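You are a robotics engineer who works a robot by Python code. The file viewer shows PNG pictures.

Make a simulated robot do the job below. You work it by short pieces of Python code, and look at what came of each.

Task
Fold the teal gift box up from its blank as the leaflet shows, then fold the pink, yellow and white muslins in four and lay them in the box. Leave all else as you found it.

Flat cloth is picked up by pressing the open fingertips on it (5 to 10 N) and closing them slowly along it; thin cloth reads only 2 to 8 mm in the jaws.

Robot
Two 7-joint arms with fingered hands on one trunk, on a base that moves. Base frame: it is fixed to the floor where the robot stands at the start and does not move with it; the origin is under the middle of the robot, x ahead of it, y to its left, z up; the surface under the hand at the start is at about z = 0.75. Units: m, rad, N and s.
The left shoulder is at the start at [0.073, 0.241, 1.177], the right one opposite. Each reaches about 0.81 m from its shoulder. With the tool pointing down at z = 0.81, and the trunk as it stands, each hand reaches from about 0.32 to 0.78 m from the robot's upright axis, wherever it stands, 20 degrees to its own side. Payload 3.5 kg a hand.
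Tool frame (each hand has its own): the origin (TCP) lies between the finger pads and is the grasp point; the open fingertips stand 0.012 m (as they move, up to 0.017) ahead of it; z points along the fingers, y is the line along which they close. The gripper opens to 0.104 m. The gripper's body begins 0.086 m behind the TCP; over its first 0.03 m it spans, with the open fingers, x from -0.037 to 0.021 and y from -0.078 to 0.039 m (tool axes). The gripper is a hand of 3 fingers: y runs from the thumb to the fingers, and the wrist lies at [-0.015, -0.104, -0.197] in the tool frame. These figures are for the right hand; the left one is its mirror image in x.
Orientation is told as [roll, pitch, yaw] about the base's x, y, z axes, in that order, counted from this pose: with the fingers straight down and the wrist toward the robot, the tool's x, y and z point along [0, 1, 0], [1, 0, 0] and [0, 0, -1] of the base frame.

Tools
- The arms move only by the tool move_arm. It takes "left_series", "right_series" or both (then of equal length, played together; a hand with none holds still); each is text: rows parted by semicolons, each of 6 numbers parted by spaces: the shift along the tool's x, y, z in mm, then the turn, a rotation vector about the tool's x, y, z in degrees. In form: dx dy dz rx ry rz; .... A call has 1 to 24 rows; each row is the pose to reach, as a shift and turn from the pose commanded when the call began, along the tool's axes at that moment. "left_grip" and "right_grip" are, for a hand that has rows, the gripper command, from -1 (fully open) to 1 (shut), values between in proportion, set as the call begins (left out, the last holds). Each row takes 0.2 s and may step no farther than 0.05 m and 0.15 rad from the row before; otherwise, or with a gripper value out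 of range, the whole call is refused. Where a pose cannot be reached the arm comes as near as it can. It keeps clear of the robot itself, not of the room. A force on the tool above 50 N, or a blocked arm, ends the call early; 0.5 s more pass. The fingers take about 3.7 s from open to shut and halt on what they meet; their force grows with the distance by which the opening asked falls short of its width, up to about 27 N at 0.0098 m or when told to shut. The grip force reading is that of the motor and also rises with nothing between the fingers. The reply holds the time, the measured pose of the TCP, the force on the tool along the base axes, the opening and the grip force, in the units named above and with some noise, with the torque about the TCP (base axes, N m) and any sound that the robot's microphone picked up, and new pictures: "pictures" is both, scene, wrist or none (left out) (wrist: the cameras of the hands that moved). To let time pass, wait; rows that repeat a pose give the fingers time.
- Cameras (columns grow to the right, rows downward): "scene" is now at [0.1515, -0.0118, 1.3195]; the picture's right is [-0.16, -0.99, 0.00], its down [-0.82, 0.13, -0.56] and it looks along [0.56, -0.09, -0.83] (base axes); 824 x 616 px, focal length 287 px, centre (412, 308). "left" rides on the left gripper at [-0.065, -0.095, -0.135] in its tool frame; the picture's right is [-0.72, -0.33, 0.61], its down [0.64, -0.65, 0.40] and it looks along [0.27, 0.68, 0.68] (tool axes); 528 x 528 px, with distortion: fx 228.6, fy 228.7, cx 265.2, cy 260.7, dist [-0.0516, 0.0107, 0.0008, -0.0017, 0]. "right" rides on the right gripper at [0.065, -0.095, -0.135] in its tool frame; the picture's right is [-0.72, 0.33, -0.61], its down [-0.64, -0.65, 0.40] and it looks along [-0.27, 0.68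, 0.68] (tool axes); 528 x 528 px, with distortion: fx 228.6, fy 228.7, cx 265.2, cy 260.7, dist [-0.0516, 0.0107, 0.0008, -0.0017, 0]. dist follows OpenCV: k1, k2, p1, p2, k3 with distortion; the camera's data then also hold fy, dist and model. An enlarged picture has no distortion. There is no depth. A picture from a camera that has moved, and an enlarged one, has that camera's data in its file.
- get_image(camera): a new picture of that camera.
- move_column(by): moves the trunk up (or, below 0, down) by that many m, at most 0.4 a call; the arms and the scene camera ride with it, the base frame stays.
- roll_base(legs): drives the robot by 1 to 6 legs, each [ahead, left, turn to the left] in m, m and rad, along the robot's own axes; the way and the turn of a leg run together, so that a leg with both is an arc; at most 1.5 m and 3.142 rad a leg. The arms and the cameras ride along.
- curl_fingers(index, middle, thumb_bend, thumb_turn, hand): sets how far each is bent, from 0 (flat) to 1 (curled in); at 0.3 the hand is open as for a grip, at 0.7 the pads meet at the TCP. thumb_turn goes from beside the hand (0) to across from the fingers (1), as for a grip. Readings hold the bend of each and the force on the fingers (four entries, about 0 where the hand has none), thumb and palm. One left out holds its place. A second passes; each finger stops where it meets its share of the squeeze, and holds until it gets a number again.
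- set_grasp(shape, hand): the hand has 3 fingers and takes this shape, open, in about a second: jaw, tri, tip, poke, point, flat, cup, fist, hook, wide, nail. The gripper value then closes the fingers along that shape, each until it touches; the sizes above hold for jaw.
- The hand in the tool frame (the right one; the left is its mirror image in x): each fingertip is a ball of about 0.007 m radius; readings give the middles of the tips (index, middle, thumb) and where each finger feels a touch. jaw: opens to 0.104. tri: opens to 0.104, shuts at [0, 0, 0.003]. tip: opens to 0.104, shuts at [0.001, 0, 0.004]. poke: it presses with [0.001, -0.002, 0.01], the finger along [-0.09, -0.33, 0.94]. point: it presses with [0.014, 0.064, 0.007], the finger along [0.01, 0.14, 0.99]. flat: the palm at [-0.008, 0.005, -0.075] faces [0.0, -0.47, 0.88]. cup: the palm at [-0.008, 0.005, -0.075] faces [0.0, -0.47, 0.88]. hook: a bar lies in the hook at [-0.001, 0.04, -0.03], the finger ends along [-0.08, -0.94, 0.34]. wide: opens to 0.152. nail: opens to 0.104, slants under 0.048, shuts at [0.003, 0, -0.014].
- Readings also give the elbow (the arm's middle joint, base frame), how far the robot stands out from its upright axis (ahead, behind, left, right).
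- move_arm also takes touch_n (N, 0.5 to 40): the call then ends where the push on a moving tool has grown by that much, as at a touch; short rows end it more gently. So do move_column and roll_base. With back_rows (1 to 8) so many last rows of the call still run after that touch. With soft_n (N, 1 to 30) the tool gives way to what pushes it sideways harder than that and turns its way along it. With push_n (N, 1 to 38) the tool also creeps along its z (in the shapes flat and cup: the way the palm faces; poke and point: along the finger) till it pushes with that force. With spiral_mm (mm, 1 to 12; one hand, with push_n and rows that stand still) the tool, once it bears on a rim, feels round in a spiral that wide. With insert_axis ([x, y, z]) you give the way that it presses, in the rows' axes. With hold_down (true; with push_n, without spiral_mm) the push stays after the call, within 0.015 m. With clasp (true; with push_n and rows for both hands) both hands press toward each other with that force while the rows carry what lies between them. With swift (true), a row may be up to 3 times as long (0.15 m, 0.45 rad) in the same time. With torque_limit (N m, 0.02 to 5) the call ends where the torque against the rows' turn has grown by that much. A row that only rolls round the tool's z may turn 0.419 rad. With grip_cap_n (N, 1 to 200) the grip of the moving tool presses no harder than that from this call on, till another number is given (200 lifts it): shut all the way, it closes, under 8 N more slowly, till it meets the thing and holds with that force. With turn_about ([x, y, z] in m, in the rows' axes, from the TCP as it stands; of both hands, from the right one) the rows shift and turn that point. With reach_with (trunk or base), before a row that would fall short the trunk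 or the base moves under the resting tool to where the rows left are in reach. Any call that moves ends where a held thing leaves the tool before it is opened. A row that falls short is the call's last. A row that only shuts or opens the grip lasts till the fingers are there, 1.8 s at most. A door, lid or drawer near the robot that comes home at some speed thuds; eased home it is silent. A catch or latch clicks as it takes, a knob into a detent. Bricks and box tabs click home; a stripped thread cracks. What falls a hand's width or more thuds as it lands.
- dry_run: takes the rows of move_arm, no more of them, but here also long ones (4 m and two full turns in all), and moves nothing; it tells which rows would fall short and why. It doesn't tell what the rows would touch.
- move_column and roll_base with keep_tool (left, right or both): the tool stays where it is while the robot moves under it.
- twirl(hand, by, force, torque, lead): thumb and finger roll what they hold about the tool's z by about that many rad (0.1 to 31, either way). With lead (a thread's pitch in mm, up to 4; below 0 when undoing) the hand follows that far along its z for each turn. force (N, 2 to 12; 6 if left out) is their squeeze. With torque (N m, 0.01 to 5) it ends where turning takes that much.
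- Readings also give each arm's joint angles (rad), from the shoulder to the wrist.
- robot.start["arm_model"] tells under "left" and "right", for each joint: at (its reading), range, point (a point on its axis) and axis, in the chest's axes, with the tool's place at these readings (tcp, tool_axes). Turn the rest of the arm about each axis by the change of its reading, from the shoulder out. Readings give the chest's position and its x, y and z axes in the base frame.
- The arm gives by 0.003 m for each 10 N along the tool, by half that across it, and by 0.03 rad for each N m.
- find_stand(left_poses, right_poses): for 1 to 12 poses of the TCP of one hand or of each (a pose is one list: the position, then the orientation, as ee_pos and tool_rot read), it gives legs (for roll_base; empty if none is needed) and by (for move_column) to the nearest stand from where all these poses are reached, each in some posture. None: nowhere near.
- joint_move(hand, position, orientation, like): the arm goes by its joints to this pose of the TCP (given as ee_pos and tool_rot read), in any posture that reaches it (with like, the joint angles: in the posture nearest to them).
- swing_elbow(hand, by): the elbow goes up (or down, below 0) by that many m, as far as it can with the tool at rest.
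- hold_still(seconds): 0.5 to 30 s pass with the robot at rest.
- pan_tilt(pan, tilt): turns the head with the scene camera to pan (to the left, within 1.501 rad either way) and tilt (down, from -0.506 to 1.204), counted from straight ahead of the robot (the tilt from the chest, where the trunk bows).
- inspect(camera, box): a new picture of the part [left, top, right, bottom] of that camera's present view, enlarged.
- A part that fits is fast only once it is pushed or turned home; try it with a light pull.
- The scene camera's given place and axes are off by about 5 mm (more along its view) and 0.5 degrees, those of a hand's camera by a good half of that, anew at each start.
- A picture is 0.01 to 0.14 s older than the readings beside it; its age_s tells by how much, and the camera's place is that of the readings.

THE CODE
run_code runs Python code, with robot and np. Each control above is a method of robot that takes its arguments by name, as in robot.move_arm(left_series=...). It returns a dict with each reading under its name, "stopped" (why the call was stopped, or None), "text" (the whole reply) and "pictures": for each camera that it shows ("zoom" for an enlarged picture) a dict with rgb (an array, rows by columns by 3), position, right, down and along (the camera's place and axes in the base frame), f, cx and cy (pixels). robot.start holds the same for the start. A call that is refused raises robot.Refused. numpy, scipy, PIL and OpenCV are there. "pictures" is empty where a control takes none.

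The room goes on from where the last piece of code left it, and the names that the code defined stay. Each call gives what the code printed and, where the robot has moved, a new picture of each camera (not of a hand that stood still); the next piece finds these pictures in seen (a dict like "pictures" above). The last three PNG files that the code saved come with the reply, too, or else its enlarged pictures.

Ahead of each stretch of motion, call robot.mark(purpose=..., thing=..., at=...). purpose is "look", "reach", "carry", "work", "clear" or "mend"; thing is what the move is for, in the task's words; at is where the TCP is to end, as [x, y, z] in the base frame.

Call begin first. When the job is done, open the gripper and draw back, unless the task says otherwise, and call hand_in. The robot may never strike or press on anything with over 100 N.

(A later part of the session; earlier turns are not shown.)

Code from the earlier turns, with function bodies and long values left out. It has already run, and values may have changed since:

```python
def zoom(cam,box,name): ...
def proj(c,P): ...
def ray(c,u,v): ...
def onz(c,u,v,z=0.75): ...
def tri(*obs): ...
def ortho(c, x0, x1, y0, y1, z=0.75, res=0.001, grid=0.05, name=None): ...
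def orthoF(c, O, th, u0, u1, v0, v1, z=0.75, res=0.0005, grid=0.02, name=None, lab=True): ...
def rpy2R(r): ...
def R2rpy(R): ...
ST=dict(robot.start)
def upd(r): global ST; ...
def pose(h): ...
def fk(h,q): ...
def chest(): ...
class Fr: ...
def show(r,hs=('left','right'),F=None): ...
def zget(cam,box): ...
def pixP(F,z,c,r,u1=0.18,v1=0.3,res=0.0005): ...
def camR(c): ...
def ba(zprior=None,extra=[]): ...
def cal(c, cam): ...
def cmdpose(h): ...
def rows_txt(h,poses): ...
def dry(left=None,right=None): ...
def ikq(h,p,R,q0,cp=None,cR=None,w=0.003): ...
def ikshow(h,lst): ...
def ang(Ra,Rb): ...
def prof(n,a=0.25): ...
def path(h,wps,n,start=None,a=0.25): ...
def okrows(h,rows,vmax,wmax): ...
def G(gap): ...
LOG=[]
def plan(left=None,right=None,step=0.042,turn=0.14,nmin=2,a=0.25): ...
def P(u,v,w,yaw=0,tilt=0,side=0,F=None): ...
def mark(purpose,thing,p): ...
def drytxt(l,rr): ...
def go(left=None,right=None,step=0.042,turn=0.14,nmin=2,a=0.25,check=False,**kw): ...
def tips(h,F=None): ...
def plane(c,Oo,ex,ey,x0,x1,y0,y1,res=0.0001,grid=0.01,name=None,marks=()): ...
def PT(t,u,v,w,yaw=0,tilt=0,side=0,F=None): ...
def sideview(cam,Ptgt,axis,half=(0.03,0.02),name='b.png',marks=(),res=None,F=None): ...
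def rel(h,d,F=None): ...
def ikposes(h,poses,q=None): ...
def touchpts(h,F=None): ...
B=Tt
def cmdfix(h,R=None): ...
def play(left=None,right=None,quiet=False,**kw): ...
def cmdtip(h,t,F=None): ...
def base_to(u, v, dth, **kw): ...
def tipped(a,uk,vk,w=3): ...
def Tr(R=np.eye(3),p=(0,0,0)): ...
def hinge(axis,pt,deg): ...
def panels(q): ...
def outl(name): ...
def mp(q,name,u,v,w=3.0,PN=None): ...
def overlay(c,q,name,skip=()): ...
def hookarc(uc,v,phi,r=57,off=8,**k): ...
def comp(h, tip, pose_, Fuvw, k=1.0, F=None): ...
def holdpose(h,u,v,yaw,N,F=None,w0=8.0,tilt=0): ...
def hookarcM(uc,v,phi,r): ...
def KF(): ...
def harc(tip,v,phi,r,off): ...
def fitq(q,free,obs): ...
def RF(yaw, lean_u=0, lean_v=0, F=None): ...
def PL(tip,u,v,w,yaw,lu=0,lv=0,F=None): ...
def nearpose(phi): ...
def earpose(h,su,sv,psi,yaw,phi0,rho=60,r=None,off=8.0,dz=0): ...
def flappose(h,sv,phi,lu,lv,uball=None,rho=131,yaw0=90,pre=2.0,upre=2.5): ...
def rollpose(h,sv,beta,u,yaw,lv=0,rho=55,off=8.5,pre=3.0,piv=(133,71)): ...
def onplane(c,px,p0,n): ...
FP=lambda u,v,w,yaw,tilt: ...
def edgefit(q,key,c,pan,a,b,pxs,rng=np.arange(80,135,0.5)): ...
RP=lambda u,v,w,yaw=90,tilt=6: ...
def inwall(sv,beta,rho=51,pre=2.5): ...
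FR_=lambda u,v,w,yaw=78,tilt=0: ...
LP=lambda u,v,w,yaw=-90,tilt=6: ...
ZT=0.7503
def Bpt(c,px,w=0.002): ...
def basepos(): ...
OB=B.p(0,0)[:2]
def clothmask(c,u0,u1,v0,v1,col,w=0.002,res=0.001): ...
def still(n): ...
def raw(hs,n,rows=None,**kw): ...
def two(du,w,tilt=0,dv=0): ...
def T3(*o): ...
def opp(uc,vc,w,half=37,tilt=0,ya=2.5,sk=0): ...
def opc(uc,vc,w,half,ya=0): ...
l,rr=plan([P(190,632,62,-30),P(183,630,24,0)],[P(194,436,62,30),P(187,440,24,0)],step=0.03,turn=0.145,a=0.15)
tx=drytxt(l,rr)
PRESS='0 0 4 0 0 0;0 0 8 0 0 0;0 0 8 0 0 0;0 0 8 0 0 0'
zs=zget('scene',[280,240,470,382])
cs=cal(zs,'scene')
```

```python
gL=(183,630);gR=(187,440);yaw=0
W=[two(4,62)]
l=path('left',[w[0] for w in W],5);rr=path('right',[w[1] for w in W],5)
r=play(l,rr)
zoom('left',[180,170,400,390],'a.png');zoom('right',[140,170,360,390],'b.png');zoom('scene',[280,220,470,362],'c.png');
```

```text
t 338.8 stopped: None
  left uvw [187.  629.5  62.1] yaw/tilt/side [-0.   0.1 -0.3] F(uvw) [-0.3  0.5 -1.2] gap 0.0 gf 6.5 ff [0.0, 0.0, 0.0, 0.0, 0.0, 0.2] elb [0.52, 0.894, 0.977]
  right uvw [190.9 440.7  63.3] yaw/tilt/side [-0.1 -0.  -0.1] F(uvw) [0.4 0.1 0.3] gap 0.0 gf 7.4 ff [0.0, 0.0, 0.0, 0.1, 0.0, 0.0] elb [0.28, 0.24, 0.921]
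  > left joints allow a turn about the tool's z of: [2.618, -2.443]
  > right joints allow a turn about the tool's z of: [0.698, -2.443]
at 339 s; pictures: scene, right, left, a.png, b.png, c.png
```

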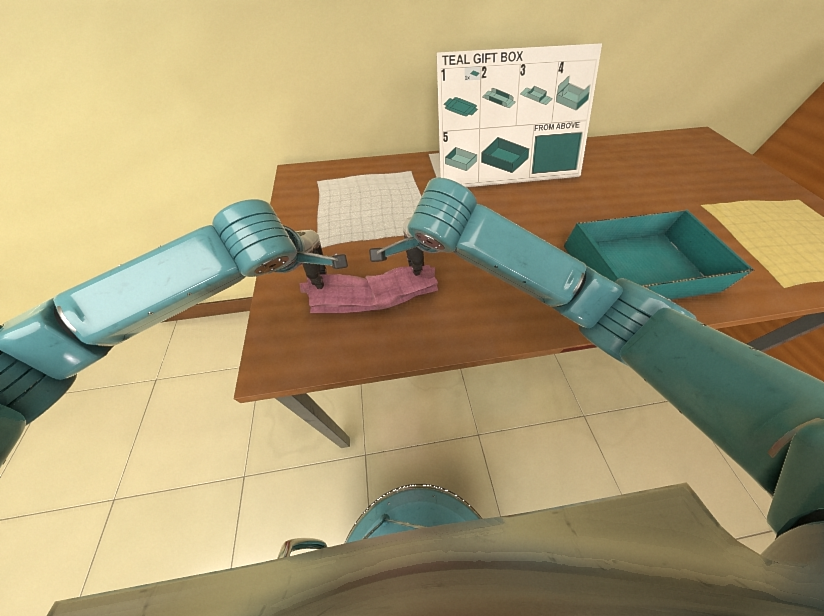

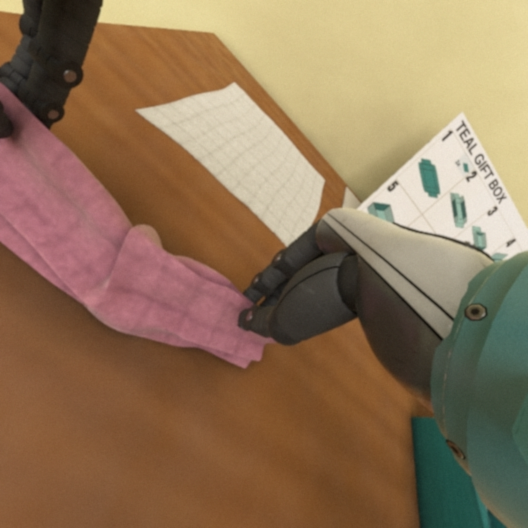

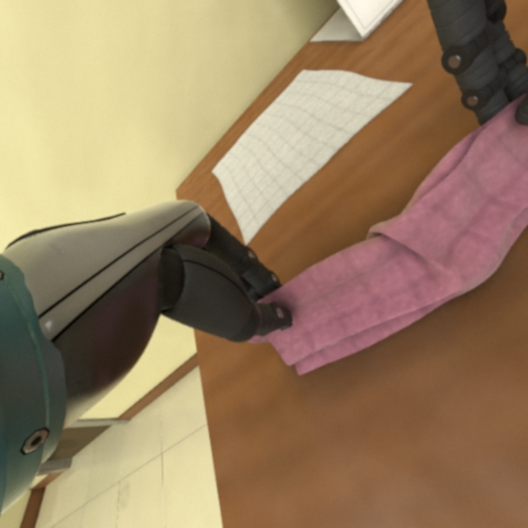

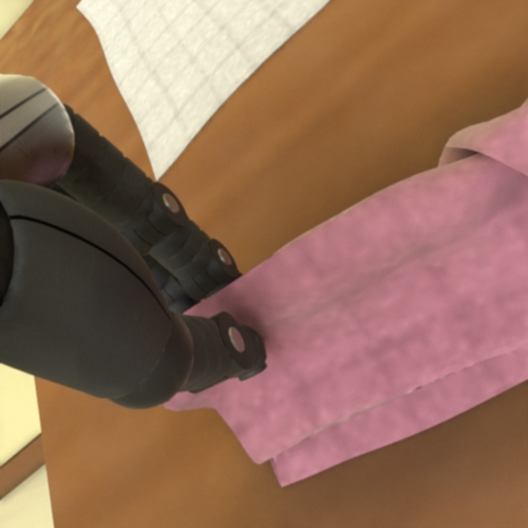

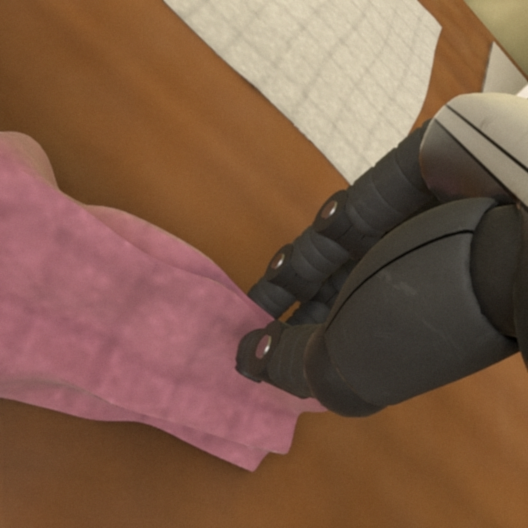

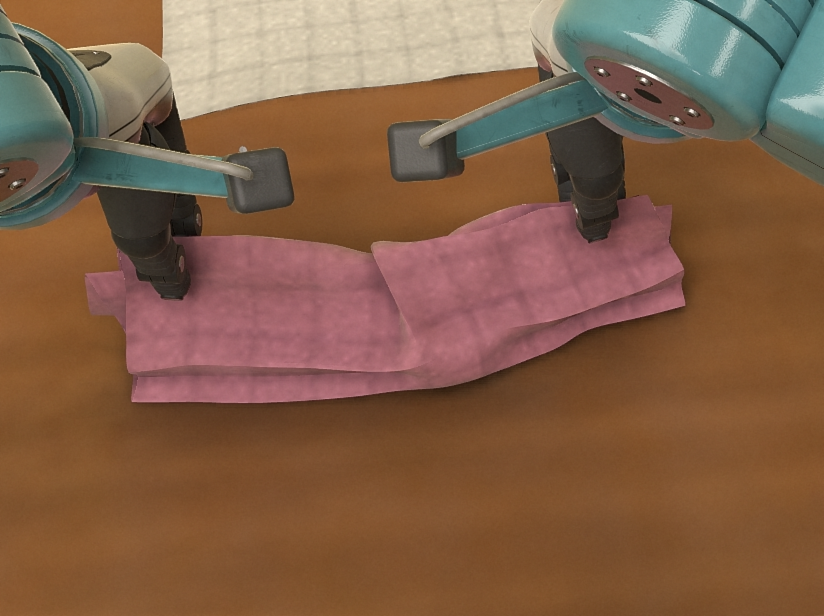

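```python
W=[two(-10,112)]
l=path('left',[w[0] for w in W],4);rr=path('right',[w[1] for w in W],4)
r=play(l,rr)
zl=zoom('left',[200,170,460,430],'a.png');zr=zoom('right',[80,170,340,430],'b.png');zs=zoom('scene',[280,210,470,352],'c.png');
```

```text
t 340.5 stopped: None
  left uvw [173.4 629.7 112.9] yaw/tilt/side [-0.  -0.1  0.2] F(uvw) [ 0.3  0.1 -1.1] gap 0.0 gf 7.1 ff [0.1, 0.0, 0.1, 0.0, 0.0, 0.1] elb [0.528, 0.894, 1.001]
  right uvw [177.3 440.4 112.7] yaw/tilt/side [-0.1 -0.  -0.1] F(uvw) [0.7 0.  0. ] gap 0.0 gf 6.7 ff [0.0, 0.1, 0.0, 0.0, 0.1, 0.0] elb [0.291, 0.238, 0.937]
  > left joints allow a turn about the tool's z of: [3.491, -2.094]
  > right joints allow a turn about the tool's z of: [2.269, -2.618]
at 341 s; pictures: scene, right, left, a.png, b.png, c.png
```

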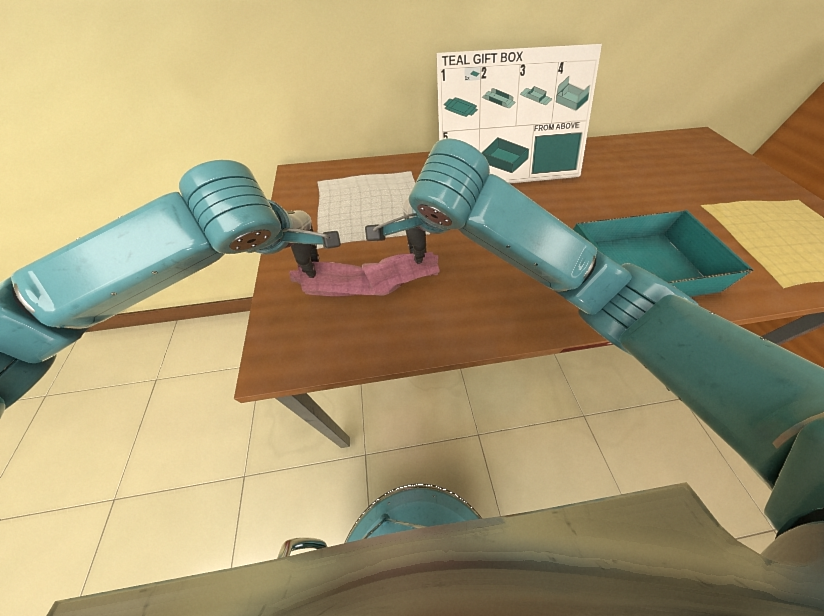

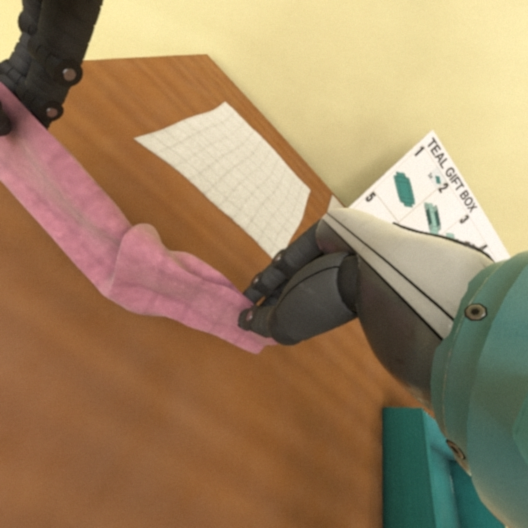

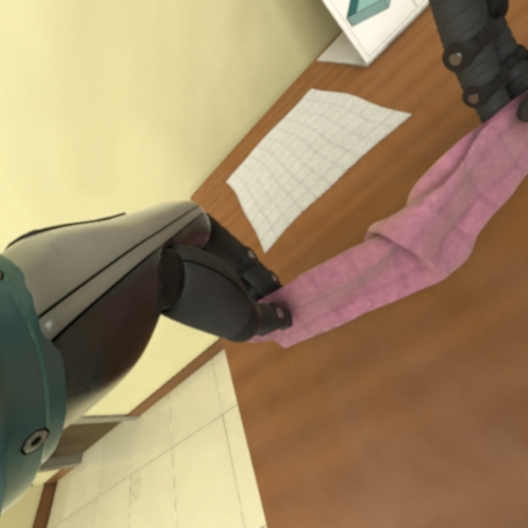

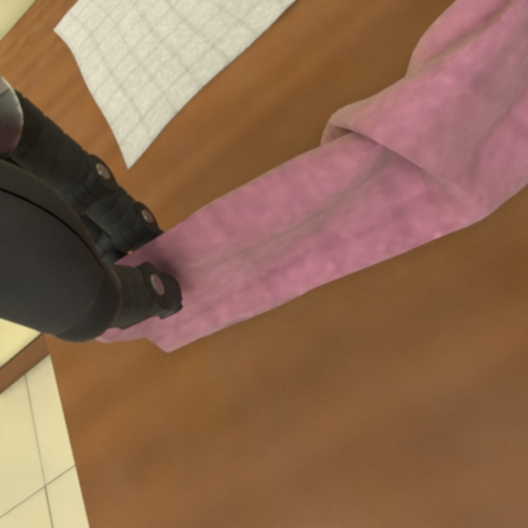

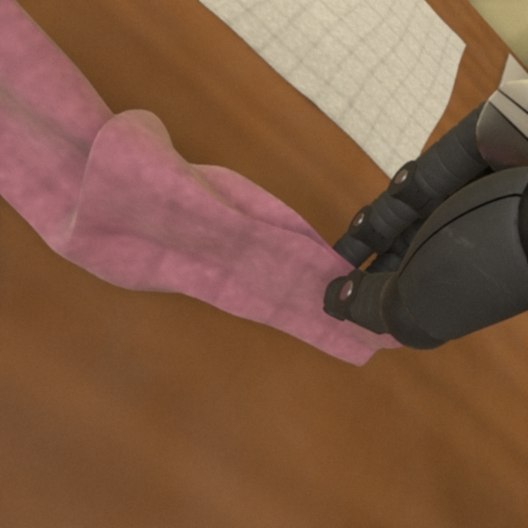

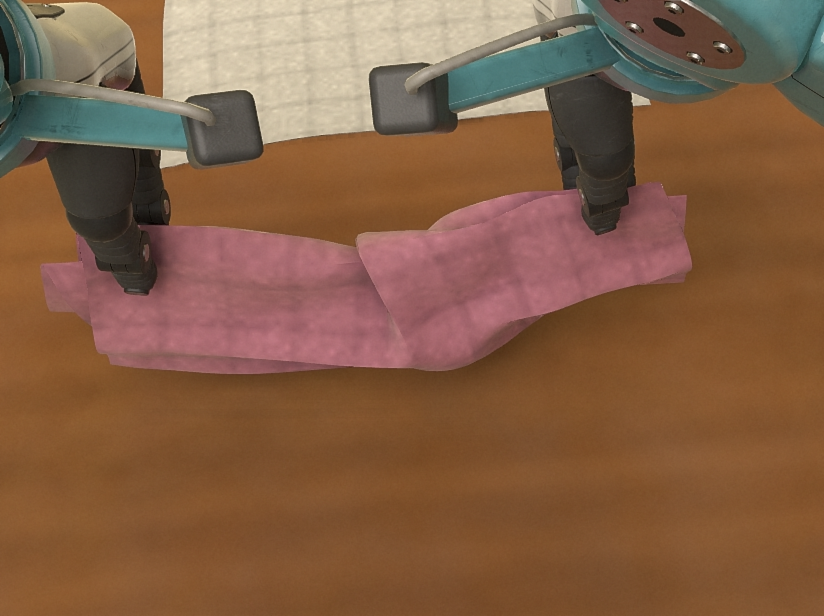

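```python
def two2(u,w,half,tilt=0,vc=535,ya=1.2):
    a=np.radians(ya);e=np.array([-np.sin(a),np.cos(a)])*half
    return P(u+e[0],vc+e[1],w,ya,tilt),P(u-e[0],vc-e[1],w,ya,tilt)
W=[two2(135,105,98),two2(112,82,100),two2(132,52,100),two2(165,30,100),two2(188,20,100)]
l=path('left',[w[0] for w in W],12);rr=path('right',[w[1] for w in W],12)
tx=drytxt(l,rr);assert 'every row is in reach' in tx,tx
r=play(l,rr)
zl=zoom('left',[200,170,460,430],'a.png');zr=zoom('right',[80,170,340,430],'b.png');zs=zoom('scene',[280,240,470,382],'c.png');
```

```text
t 343.7 stopped: None
  left uvw [186.2 634.3  20.6] yaw/tilt/side [ 1.3 -0.   0.1] F(uvw) [ 0.2 -0.2 -0.8] gap 0.0 gf 7.0 ff [0.1, 0.0, 0.1, 0.0, 0.1, 0.0] elb [0.512, 0.896, 0.962]
  right uvw [189.9 435.6  20.6] yaw/tilt/side [ 1.1 -0.2  0. ] F(uvw) [-0.2  0.5  0.6] gap 0.0 gf 6.9 ff [0.0, 0.0, 0.0, 0.2, 0.0, 0.0] elb [0.265, 0.235, 0.908]
  > left joints allow a turn about the tool's z of: [2.443, -2.269]
  > right joints allow a turn about the tool's z of: [1.92, -2.269]
at 344 s; pictures: scene, right, left, a.png, b.png, c.png
```

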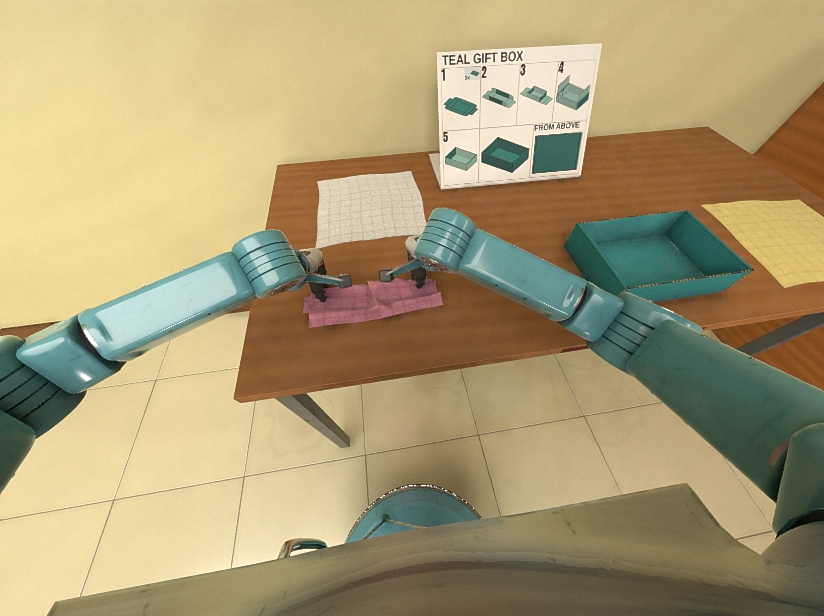

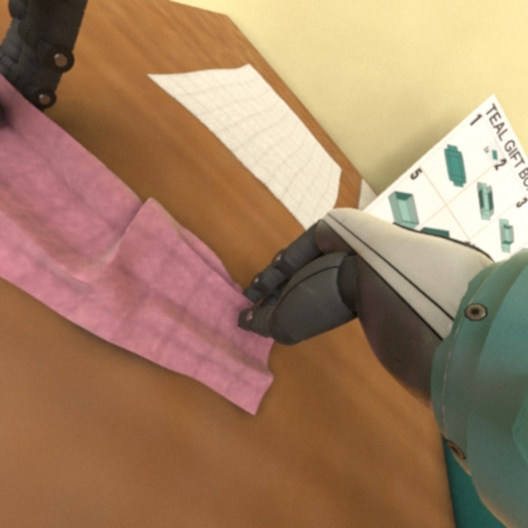

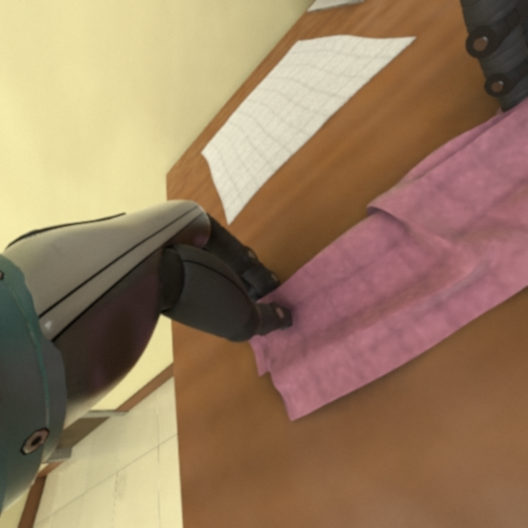

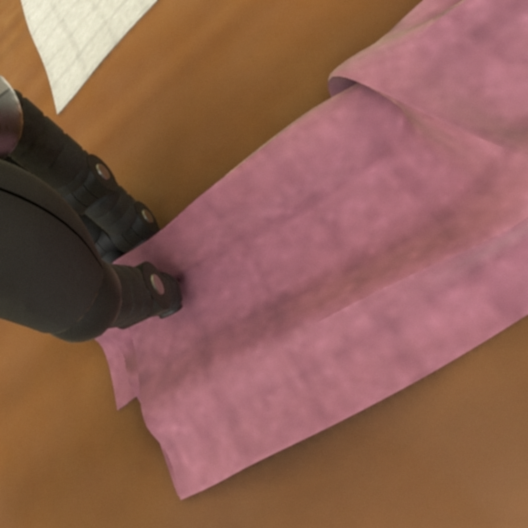

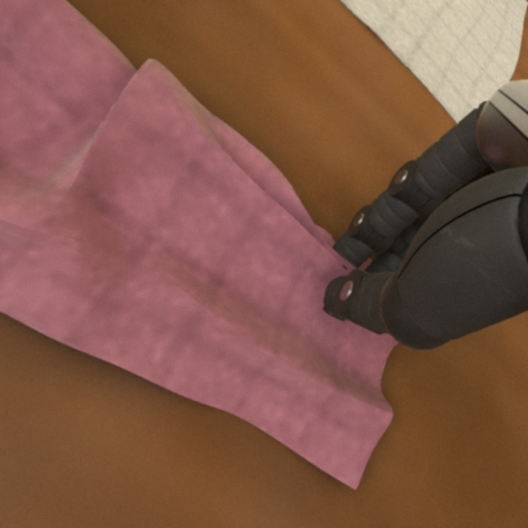

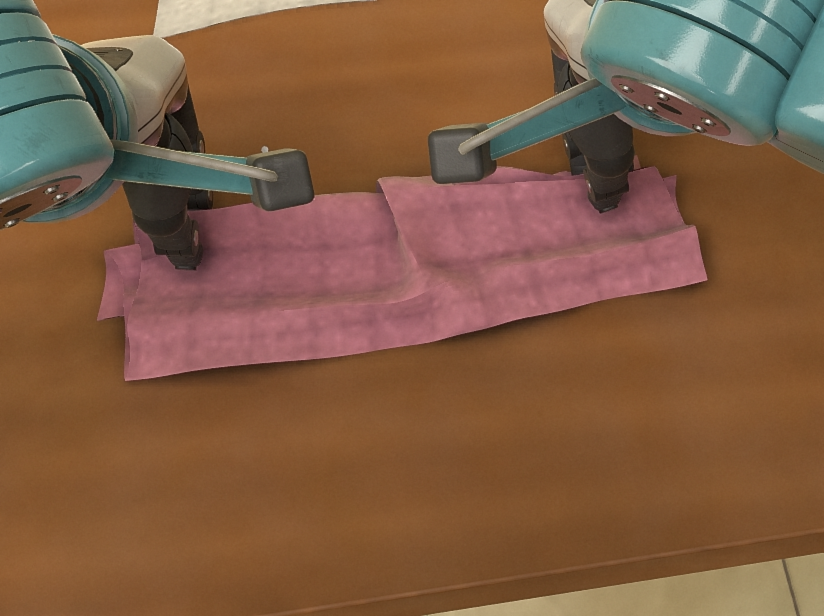

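```python
W=[two2(190,42,101),two2(186,56,102),two2(170,38,102),two2(156,19,102)]
l=path('left',[w[0] for w in W],8);rr=path('right',[w[1] for w in W],8)
tx=drytxt(l,rr);assert 'every row is in reach' in tx,tx
r=play(l,rr)
zl=zoom('left',[200,170,460,430],'a.png');zr=zoom('right',[80,170,340,430],'b.png');zs=zoom('scene',[280,240,470,382],'c.png');
```

```text
t 345.8 stopped: None
  left uvw [153.8 636.1  19.3] yaw/tilt/side [ 1.3 -0.   0. ] F(uvw) [ 0.9 -2.5  0.2] gap 0.0 gf 7.1 ff [0.1, 0.0, 0.0, 0.1, 0.1, 0.0] elb [0.507, 0.911, 0.958]
  right uvw [157.3 433.8  19.8] yaw/tilt/side [ 1.1 -0.1  0.1] F(uvw) [-0.   2.8  1.4] gap 0.0 gf 7.0 ff [0.0, 0.0, 0.1, 0.0, 0.1, 0.0] elb [0.248, 0.23, 0.898]
  > left joints allow a turn about the tool's z of: [3.665, -1.92]
  > right joints allow a turn about the tool's z of: [0.698, -2.793]
at 346 s; pictures: scene, right, left, a.png, b.png, c.png
```

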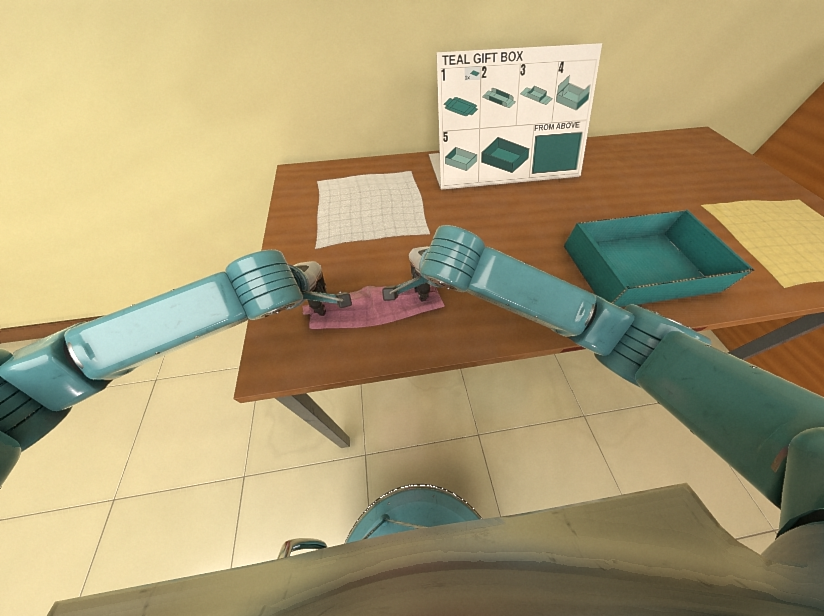

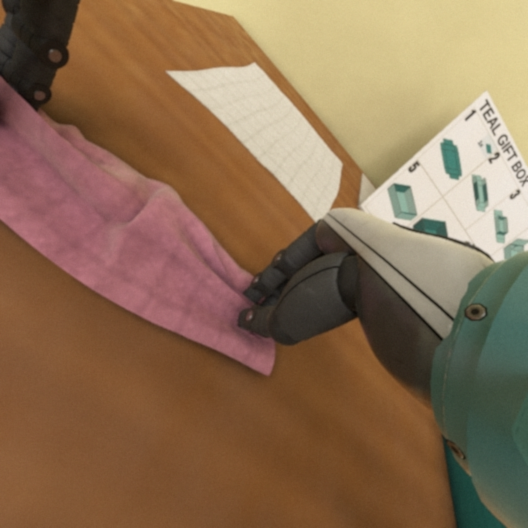

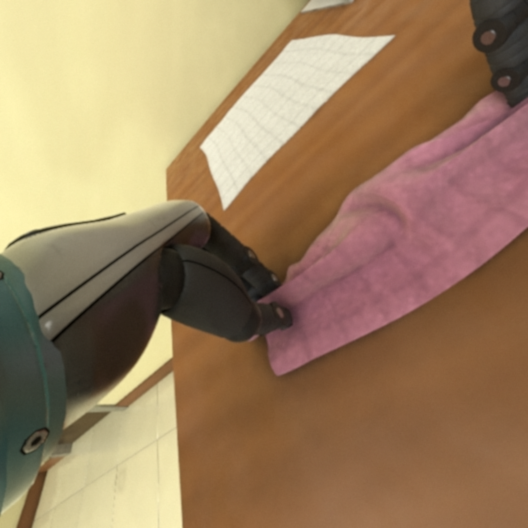

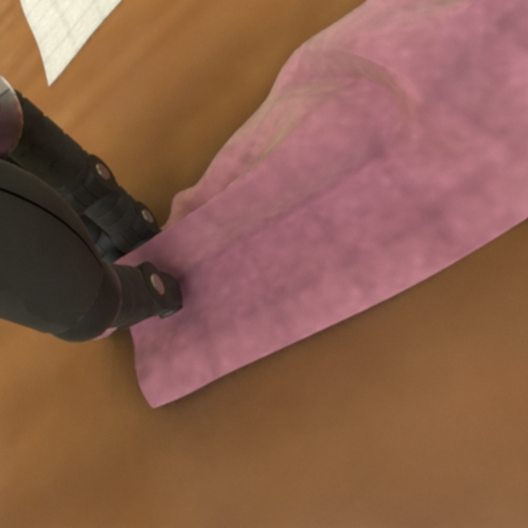

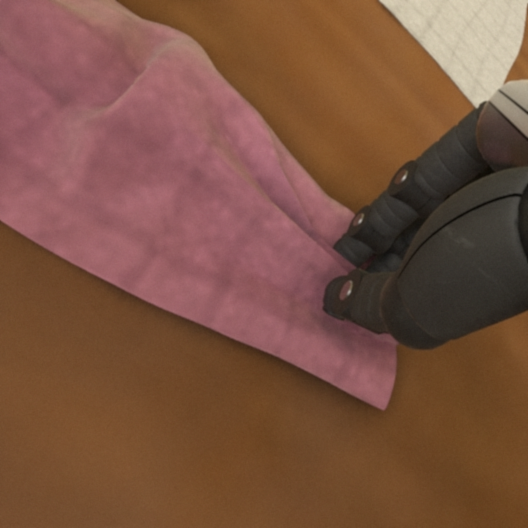

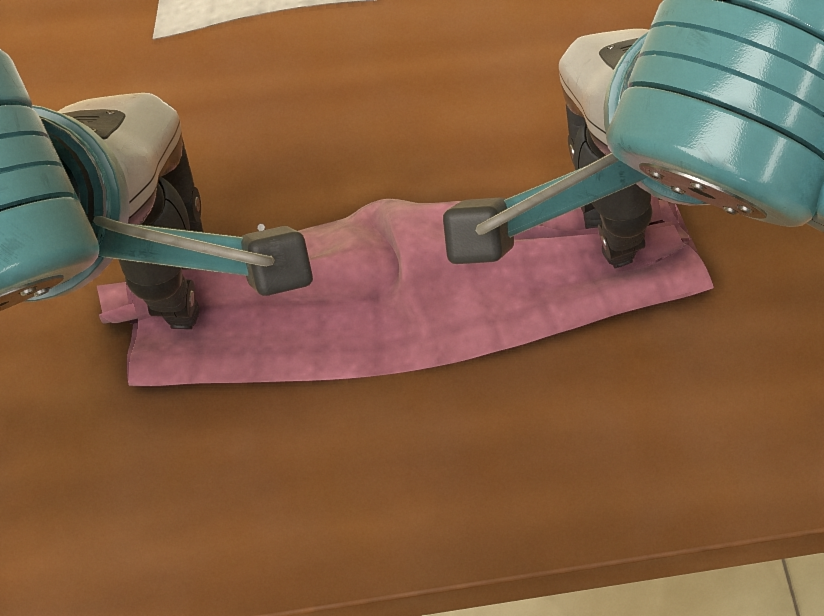

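```python
W=[two2(166,17,101),two2(178,14,101)]
l=path('left',[w[0] for w in W],4);rr=path('right',[w[1] for w in W],4)
r=play(l,rr,quiet=True)
rows=';'.join('0 %.1f 1 0 0 0'%(14*s) for s in prof(10))
r=raw(('left','right'),10,rows=rows,push_n=5,left_grip=G(0.062),right_grip=G(0.062));print(tips('left',B),tips('right',B))
zl=zoom('left',[180,150,440,410],'a.png');zr=zoom('right',[100,150,360,410],'b.png');zs=zoom('scene',[280,240,470,382],'c.png');
```

```text
t 349.5 stopped: None
  left uvw [190.2 635.7  12.3] yaw/tilt/side [1.3 0.2 0. ] F(uvw) [-1.9  0.2  5. ] gap 0.0512 gf 0.6 ff [0.1, 0.0, 0.1, 0.0, 0.0, 0.0] elb [0.51, 0.895, 0.958]
  right uvw [194.5 434.8  14. ] yaw/tilt/side [1.2 0.4 0.1] F(uvw) [1.  0.6 4.1] gap 0.0626 gf 0.0 ff [0.0, 0.1, 0.0, 0.0, 0.1, 0.0] elb [0.263, 0.238, 0.904]
  > left joints allow a turn about the tool's z of: [2.443, -2.094]
  > right joints allow a turn about the tool's z of: [1.396, -2.269]
[[221.717  630.1457   8.3942]
 [226.8284 647.067    9.3107]
 [159.483  635.2231   8.8079]] [[231.3886 441.6182  10.4711]
 [232.25   424.4331  10.1402]
 [155.8338 433.8381  10.3288]]
at 350 s; pictures: scene, right, left, a.png, b.png, c.png
```

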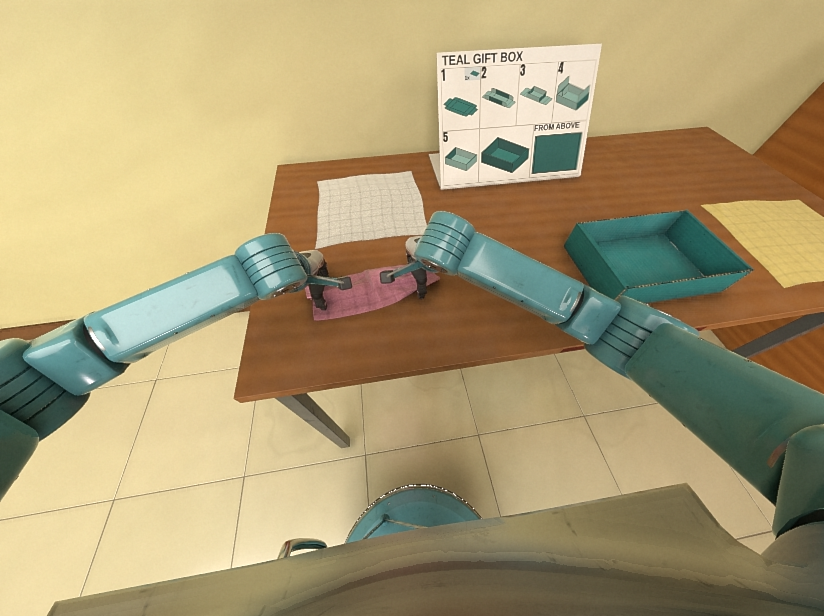

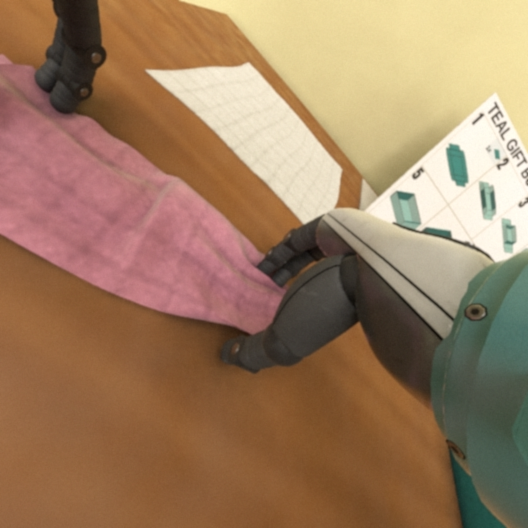

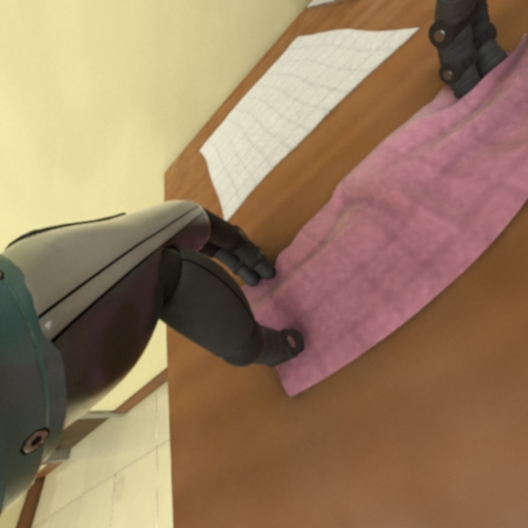

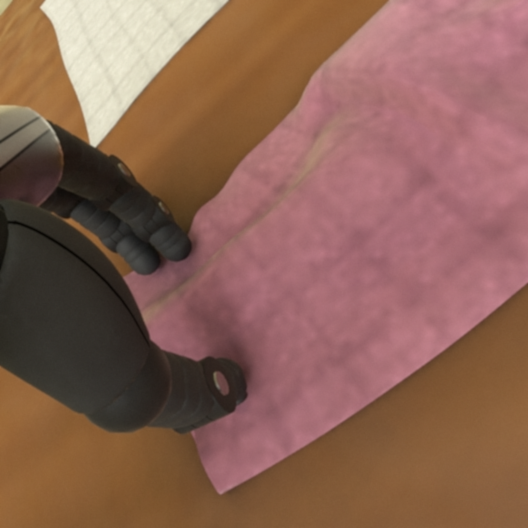

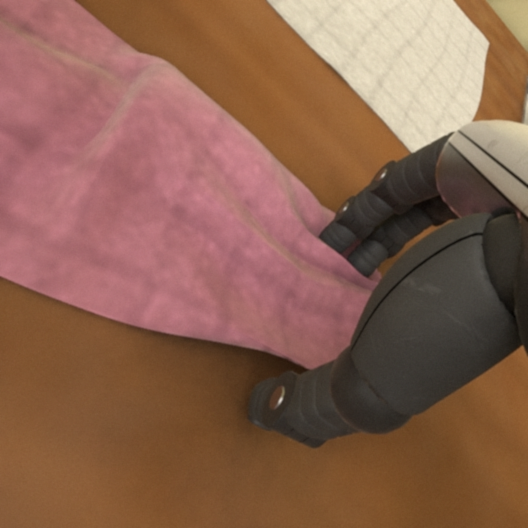

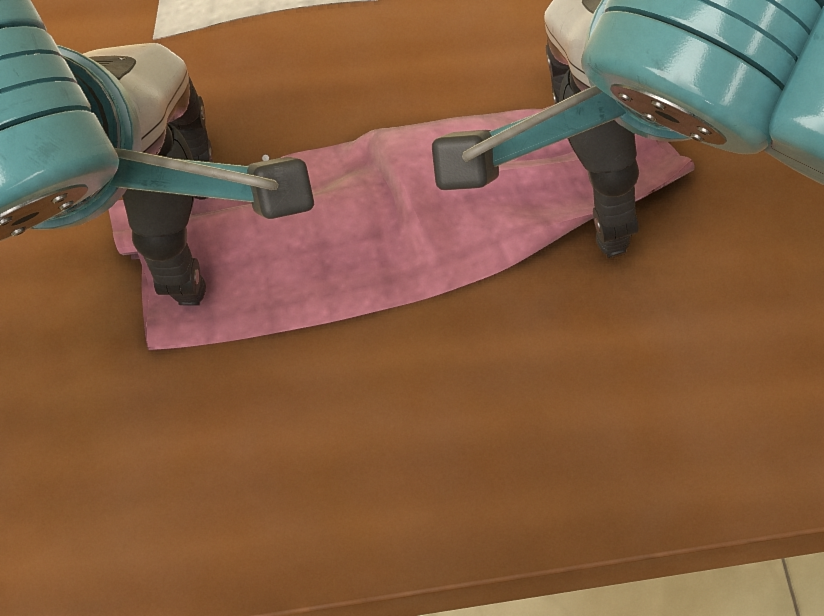

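```python
l,rr=plan([P(188,640,45,1),P(140,690,85,0)],[P(192,430,45,1),P(150,375,85,0)],step=0.03,nmin=5)
r=play(l,rr,left_grip=G(0.045),right_grip=G(0.045))
zs=zoom('scene',[280,235,470,377],'c.png');cs=cal(zs,'scene');orthoF(cs,OB,B.th,0.06,0.32,0.34,0.72,z=ZT+0.003,name='a.png');
```

```text
t 350.4 stopped: stopped in row 3 (left hand): the held thing left the tool; the commanded pose is now the measured one
  left uvw [184.5 643.   52.5] yaw/tilt/side [ 0.8 -0.   0.1] F(uvw) [ 0.5 -0.3 -0.3] gap 0.0443 gf 0.1 ff [0.0, 0.1, 0.0, 0.1, 0.0, 0.0] elb [0.516, 0.905, 0.973]
  right uvw [188.9 425.4  53.4] yaw/tilt/side [ 1.2 -0.   0.1] F(uvw) [0.5 0.5 0. ] gap 0.0474 gf 2.3 ff [0.0, 0.0, 0.1, 0.1, 0.0, 0.0] elb [0.266, 0.229, 0.916]
  > left joints allow a turn about the tool's z of: [2.793, -2.443]
  > right joints allow a turn about the tool's z of: [0.698, -2.443]
  > stopped in row 3 (left hand): the held thing left the tool; the commanded pose is now the measured one
at 350 s; pictures: scene, right, left, c.png, a.png
```

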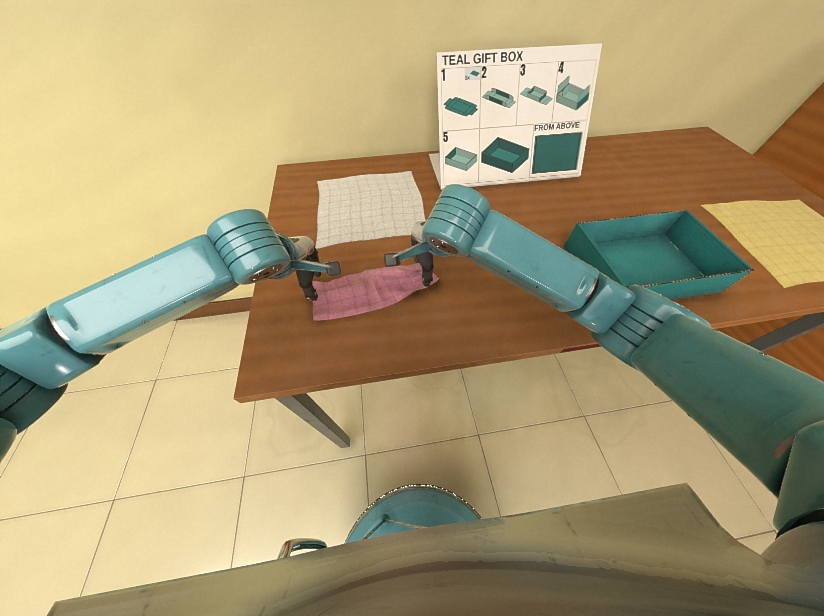

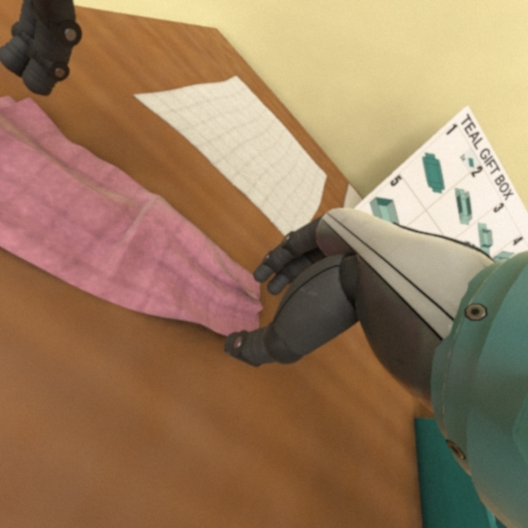

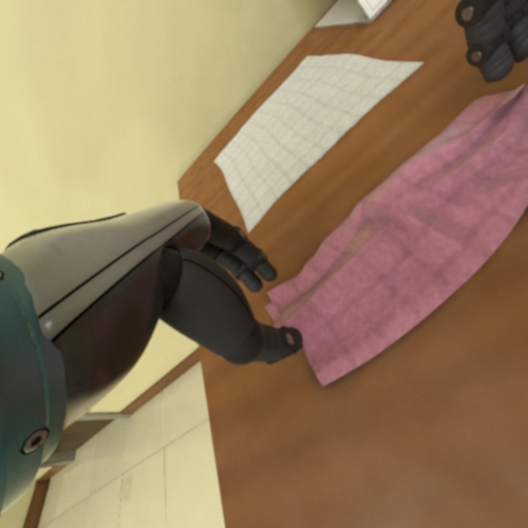

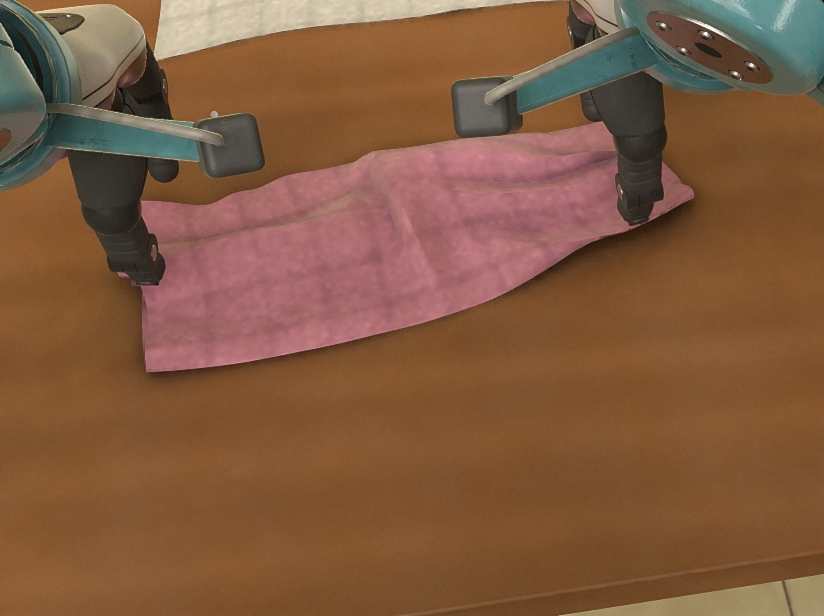

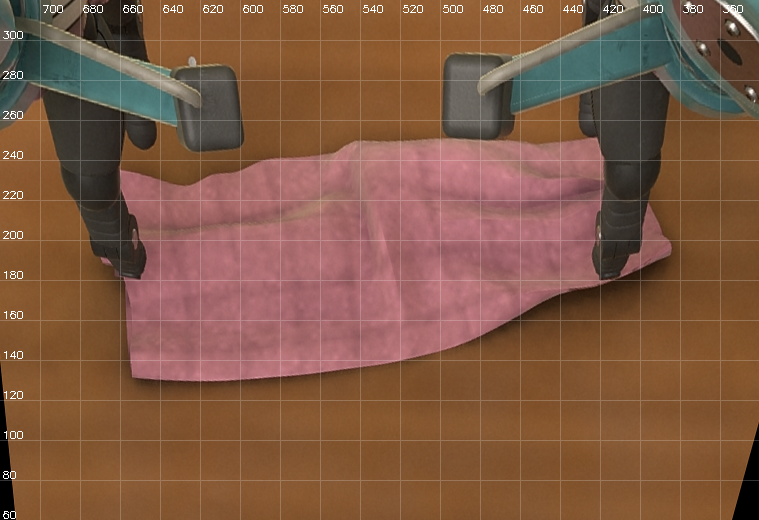

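```python
zr=zoom('right',[130,220,290,380],'a.png');zl=zoom('left',[240,240,400,400],'b.png');zs2=zoom('scene',[385,255,450,310],'c.png')
```

```text
at 350 s; pictures: a.png, b.png, c.png
```

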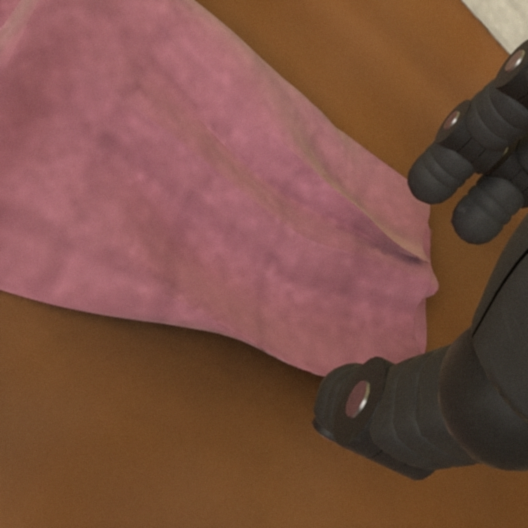

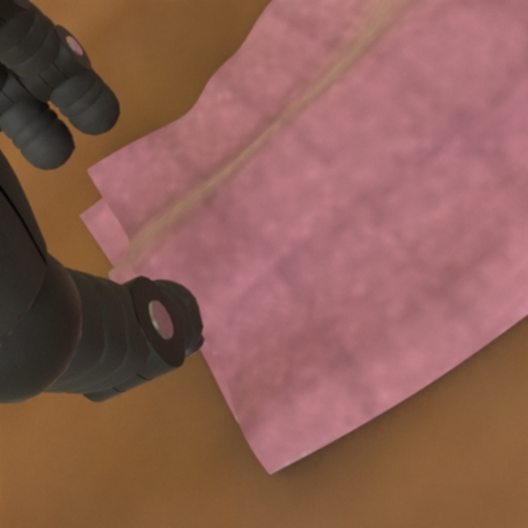

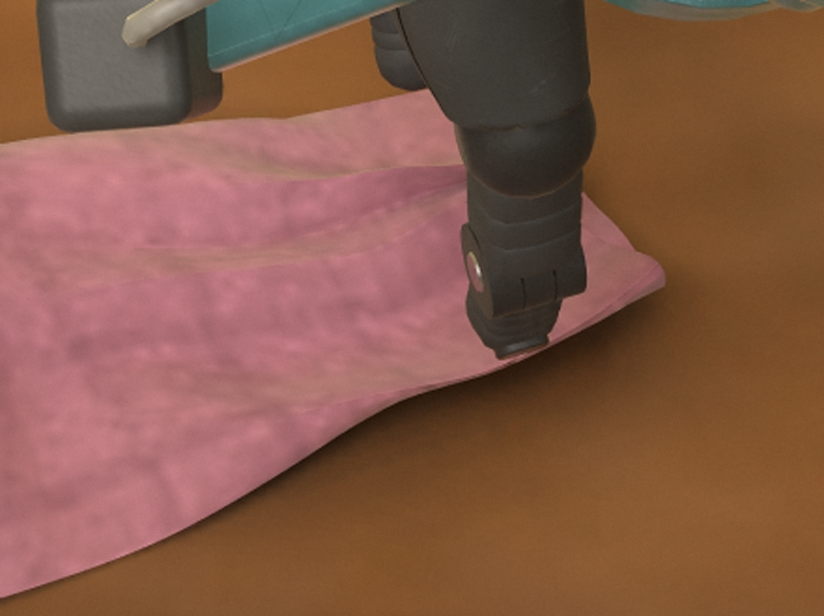

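```python
cmdfix('left',pose('left')[1]);cmdfix('right',pose('right')[1])
l,rr=plan([P(155,628,56,-65),P(144,620,24,-90)],[P(184,424,58,76),P(182,425,27,105)],step=0.03,turn=0.148,a=0.12)
tx=drytxt(l,rr);print(len(l));assert 'every row is in reach' in tx,tx
mark('mend','pink muslin: fold edge',l[-1])
r=play(l,rr,left_grip=G(0.033),right_grip=G(0.033))
zoom('left',[180,170,400,390],'a.png');zoom('right',[140,170,360,390],'b.png');
zs=zoom('scene',[280,235,470,377],'c.png')
```

```text
14
t 354.3 stopped: None
  left uvw [143.6 620.2  23.4] yaw/tilt/side [-89.8  -0.    0.2] F(uvw) [0.8 0.3 0. ] gap 0.0347 gf 0.1 ff [0.0, 0.1, 0.0, 0.0, 0.1, 0.0] elb [0.518, 0.914, 0.985]
  right uvw [181.5 424.6  26.6] yaw/tilt/side [105.   -0.1   0.2] F(uvw) [0.3 0.  0.5] gap 0.0329 gf 0.0 ff [0.1, 0.0, 0.0, 0.1, 0.0, 0.1] elb [0.304, 0.23, 0.964]
  > left joints allow a turn about the tool's z of: [2.269, -3.491]
  > right joints allow a turn about the tool's z of: [2.618, -0.698]
at 354 s; pictures: scene, right, left, a.png, b.png, c.png
```

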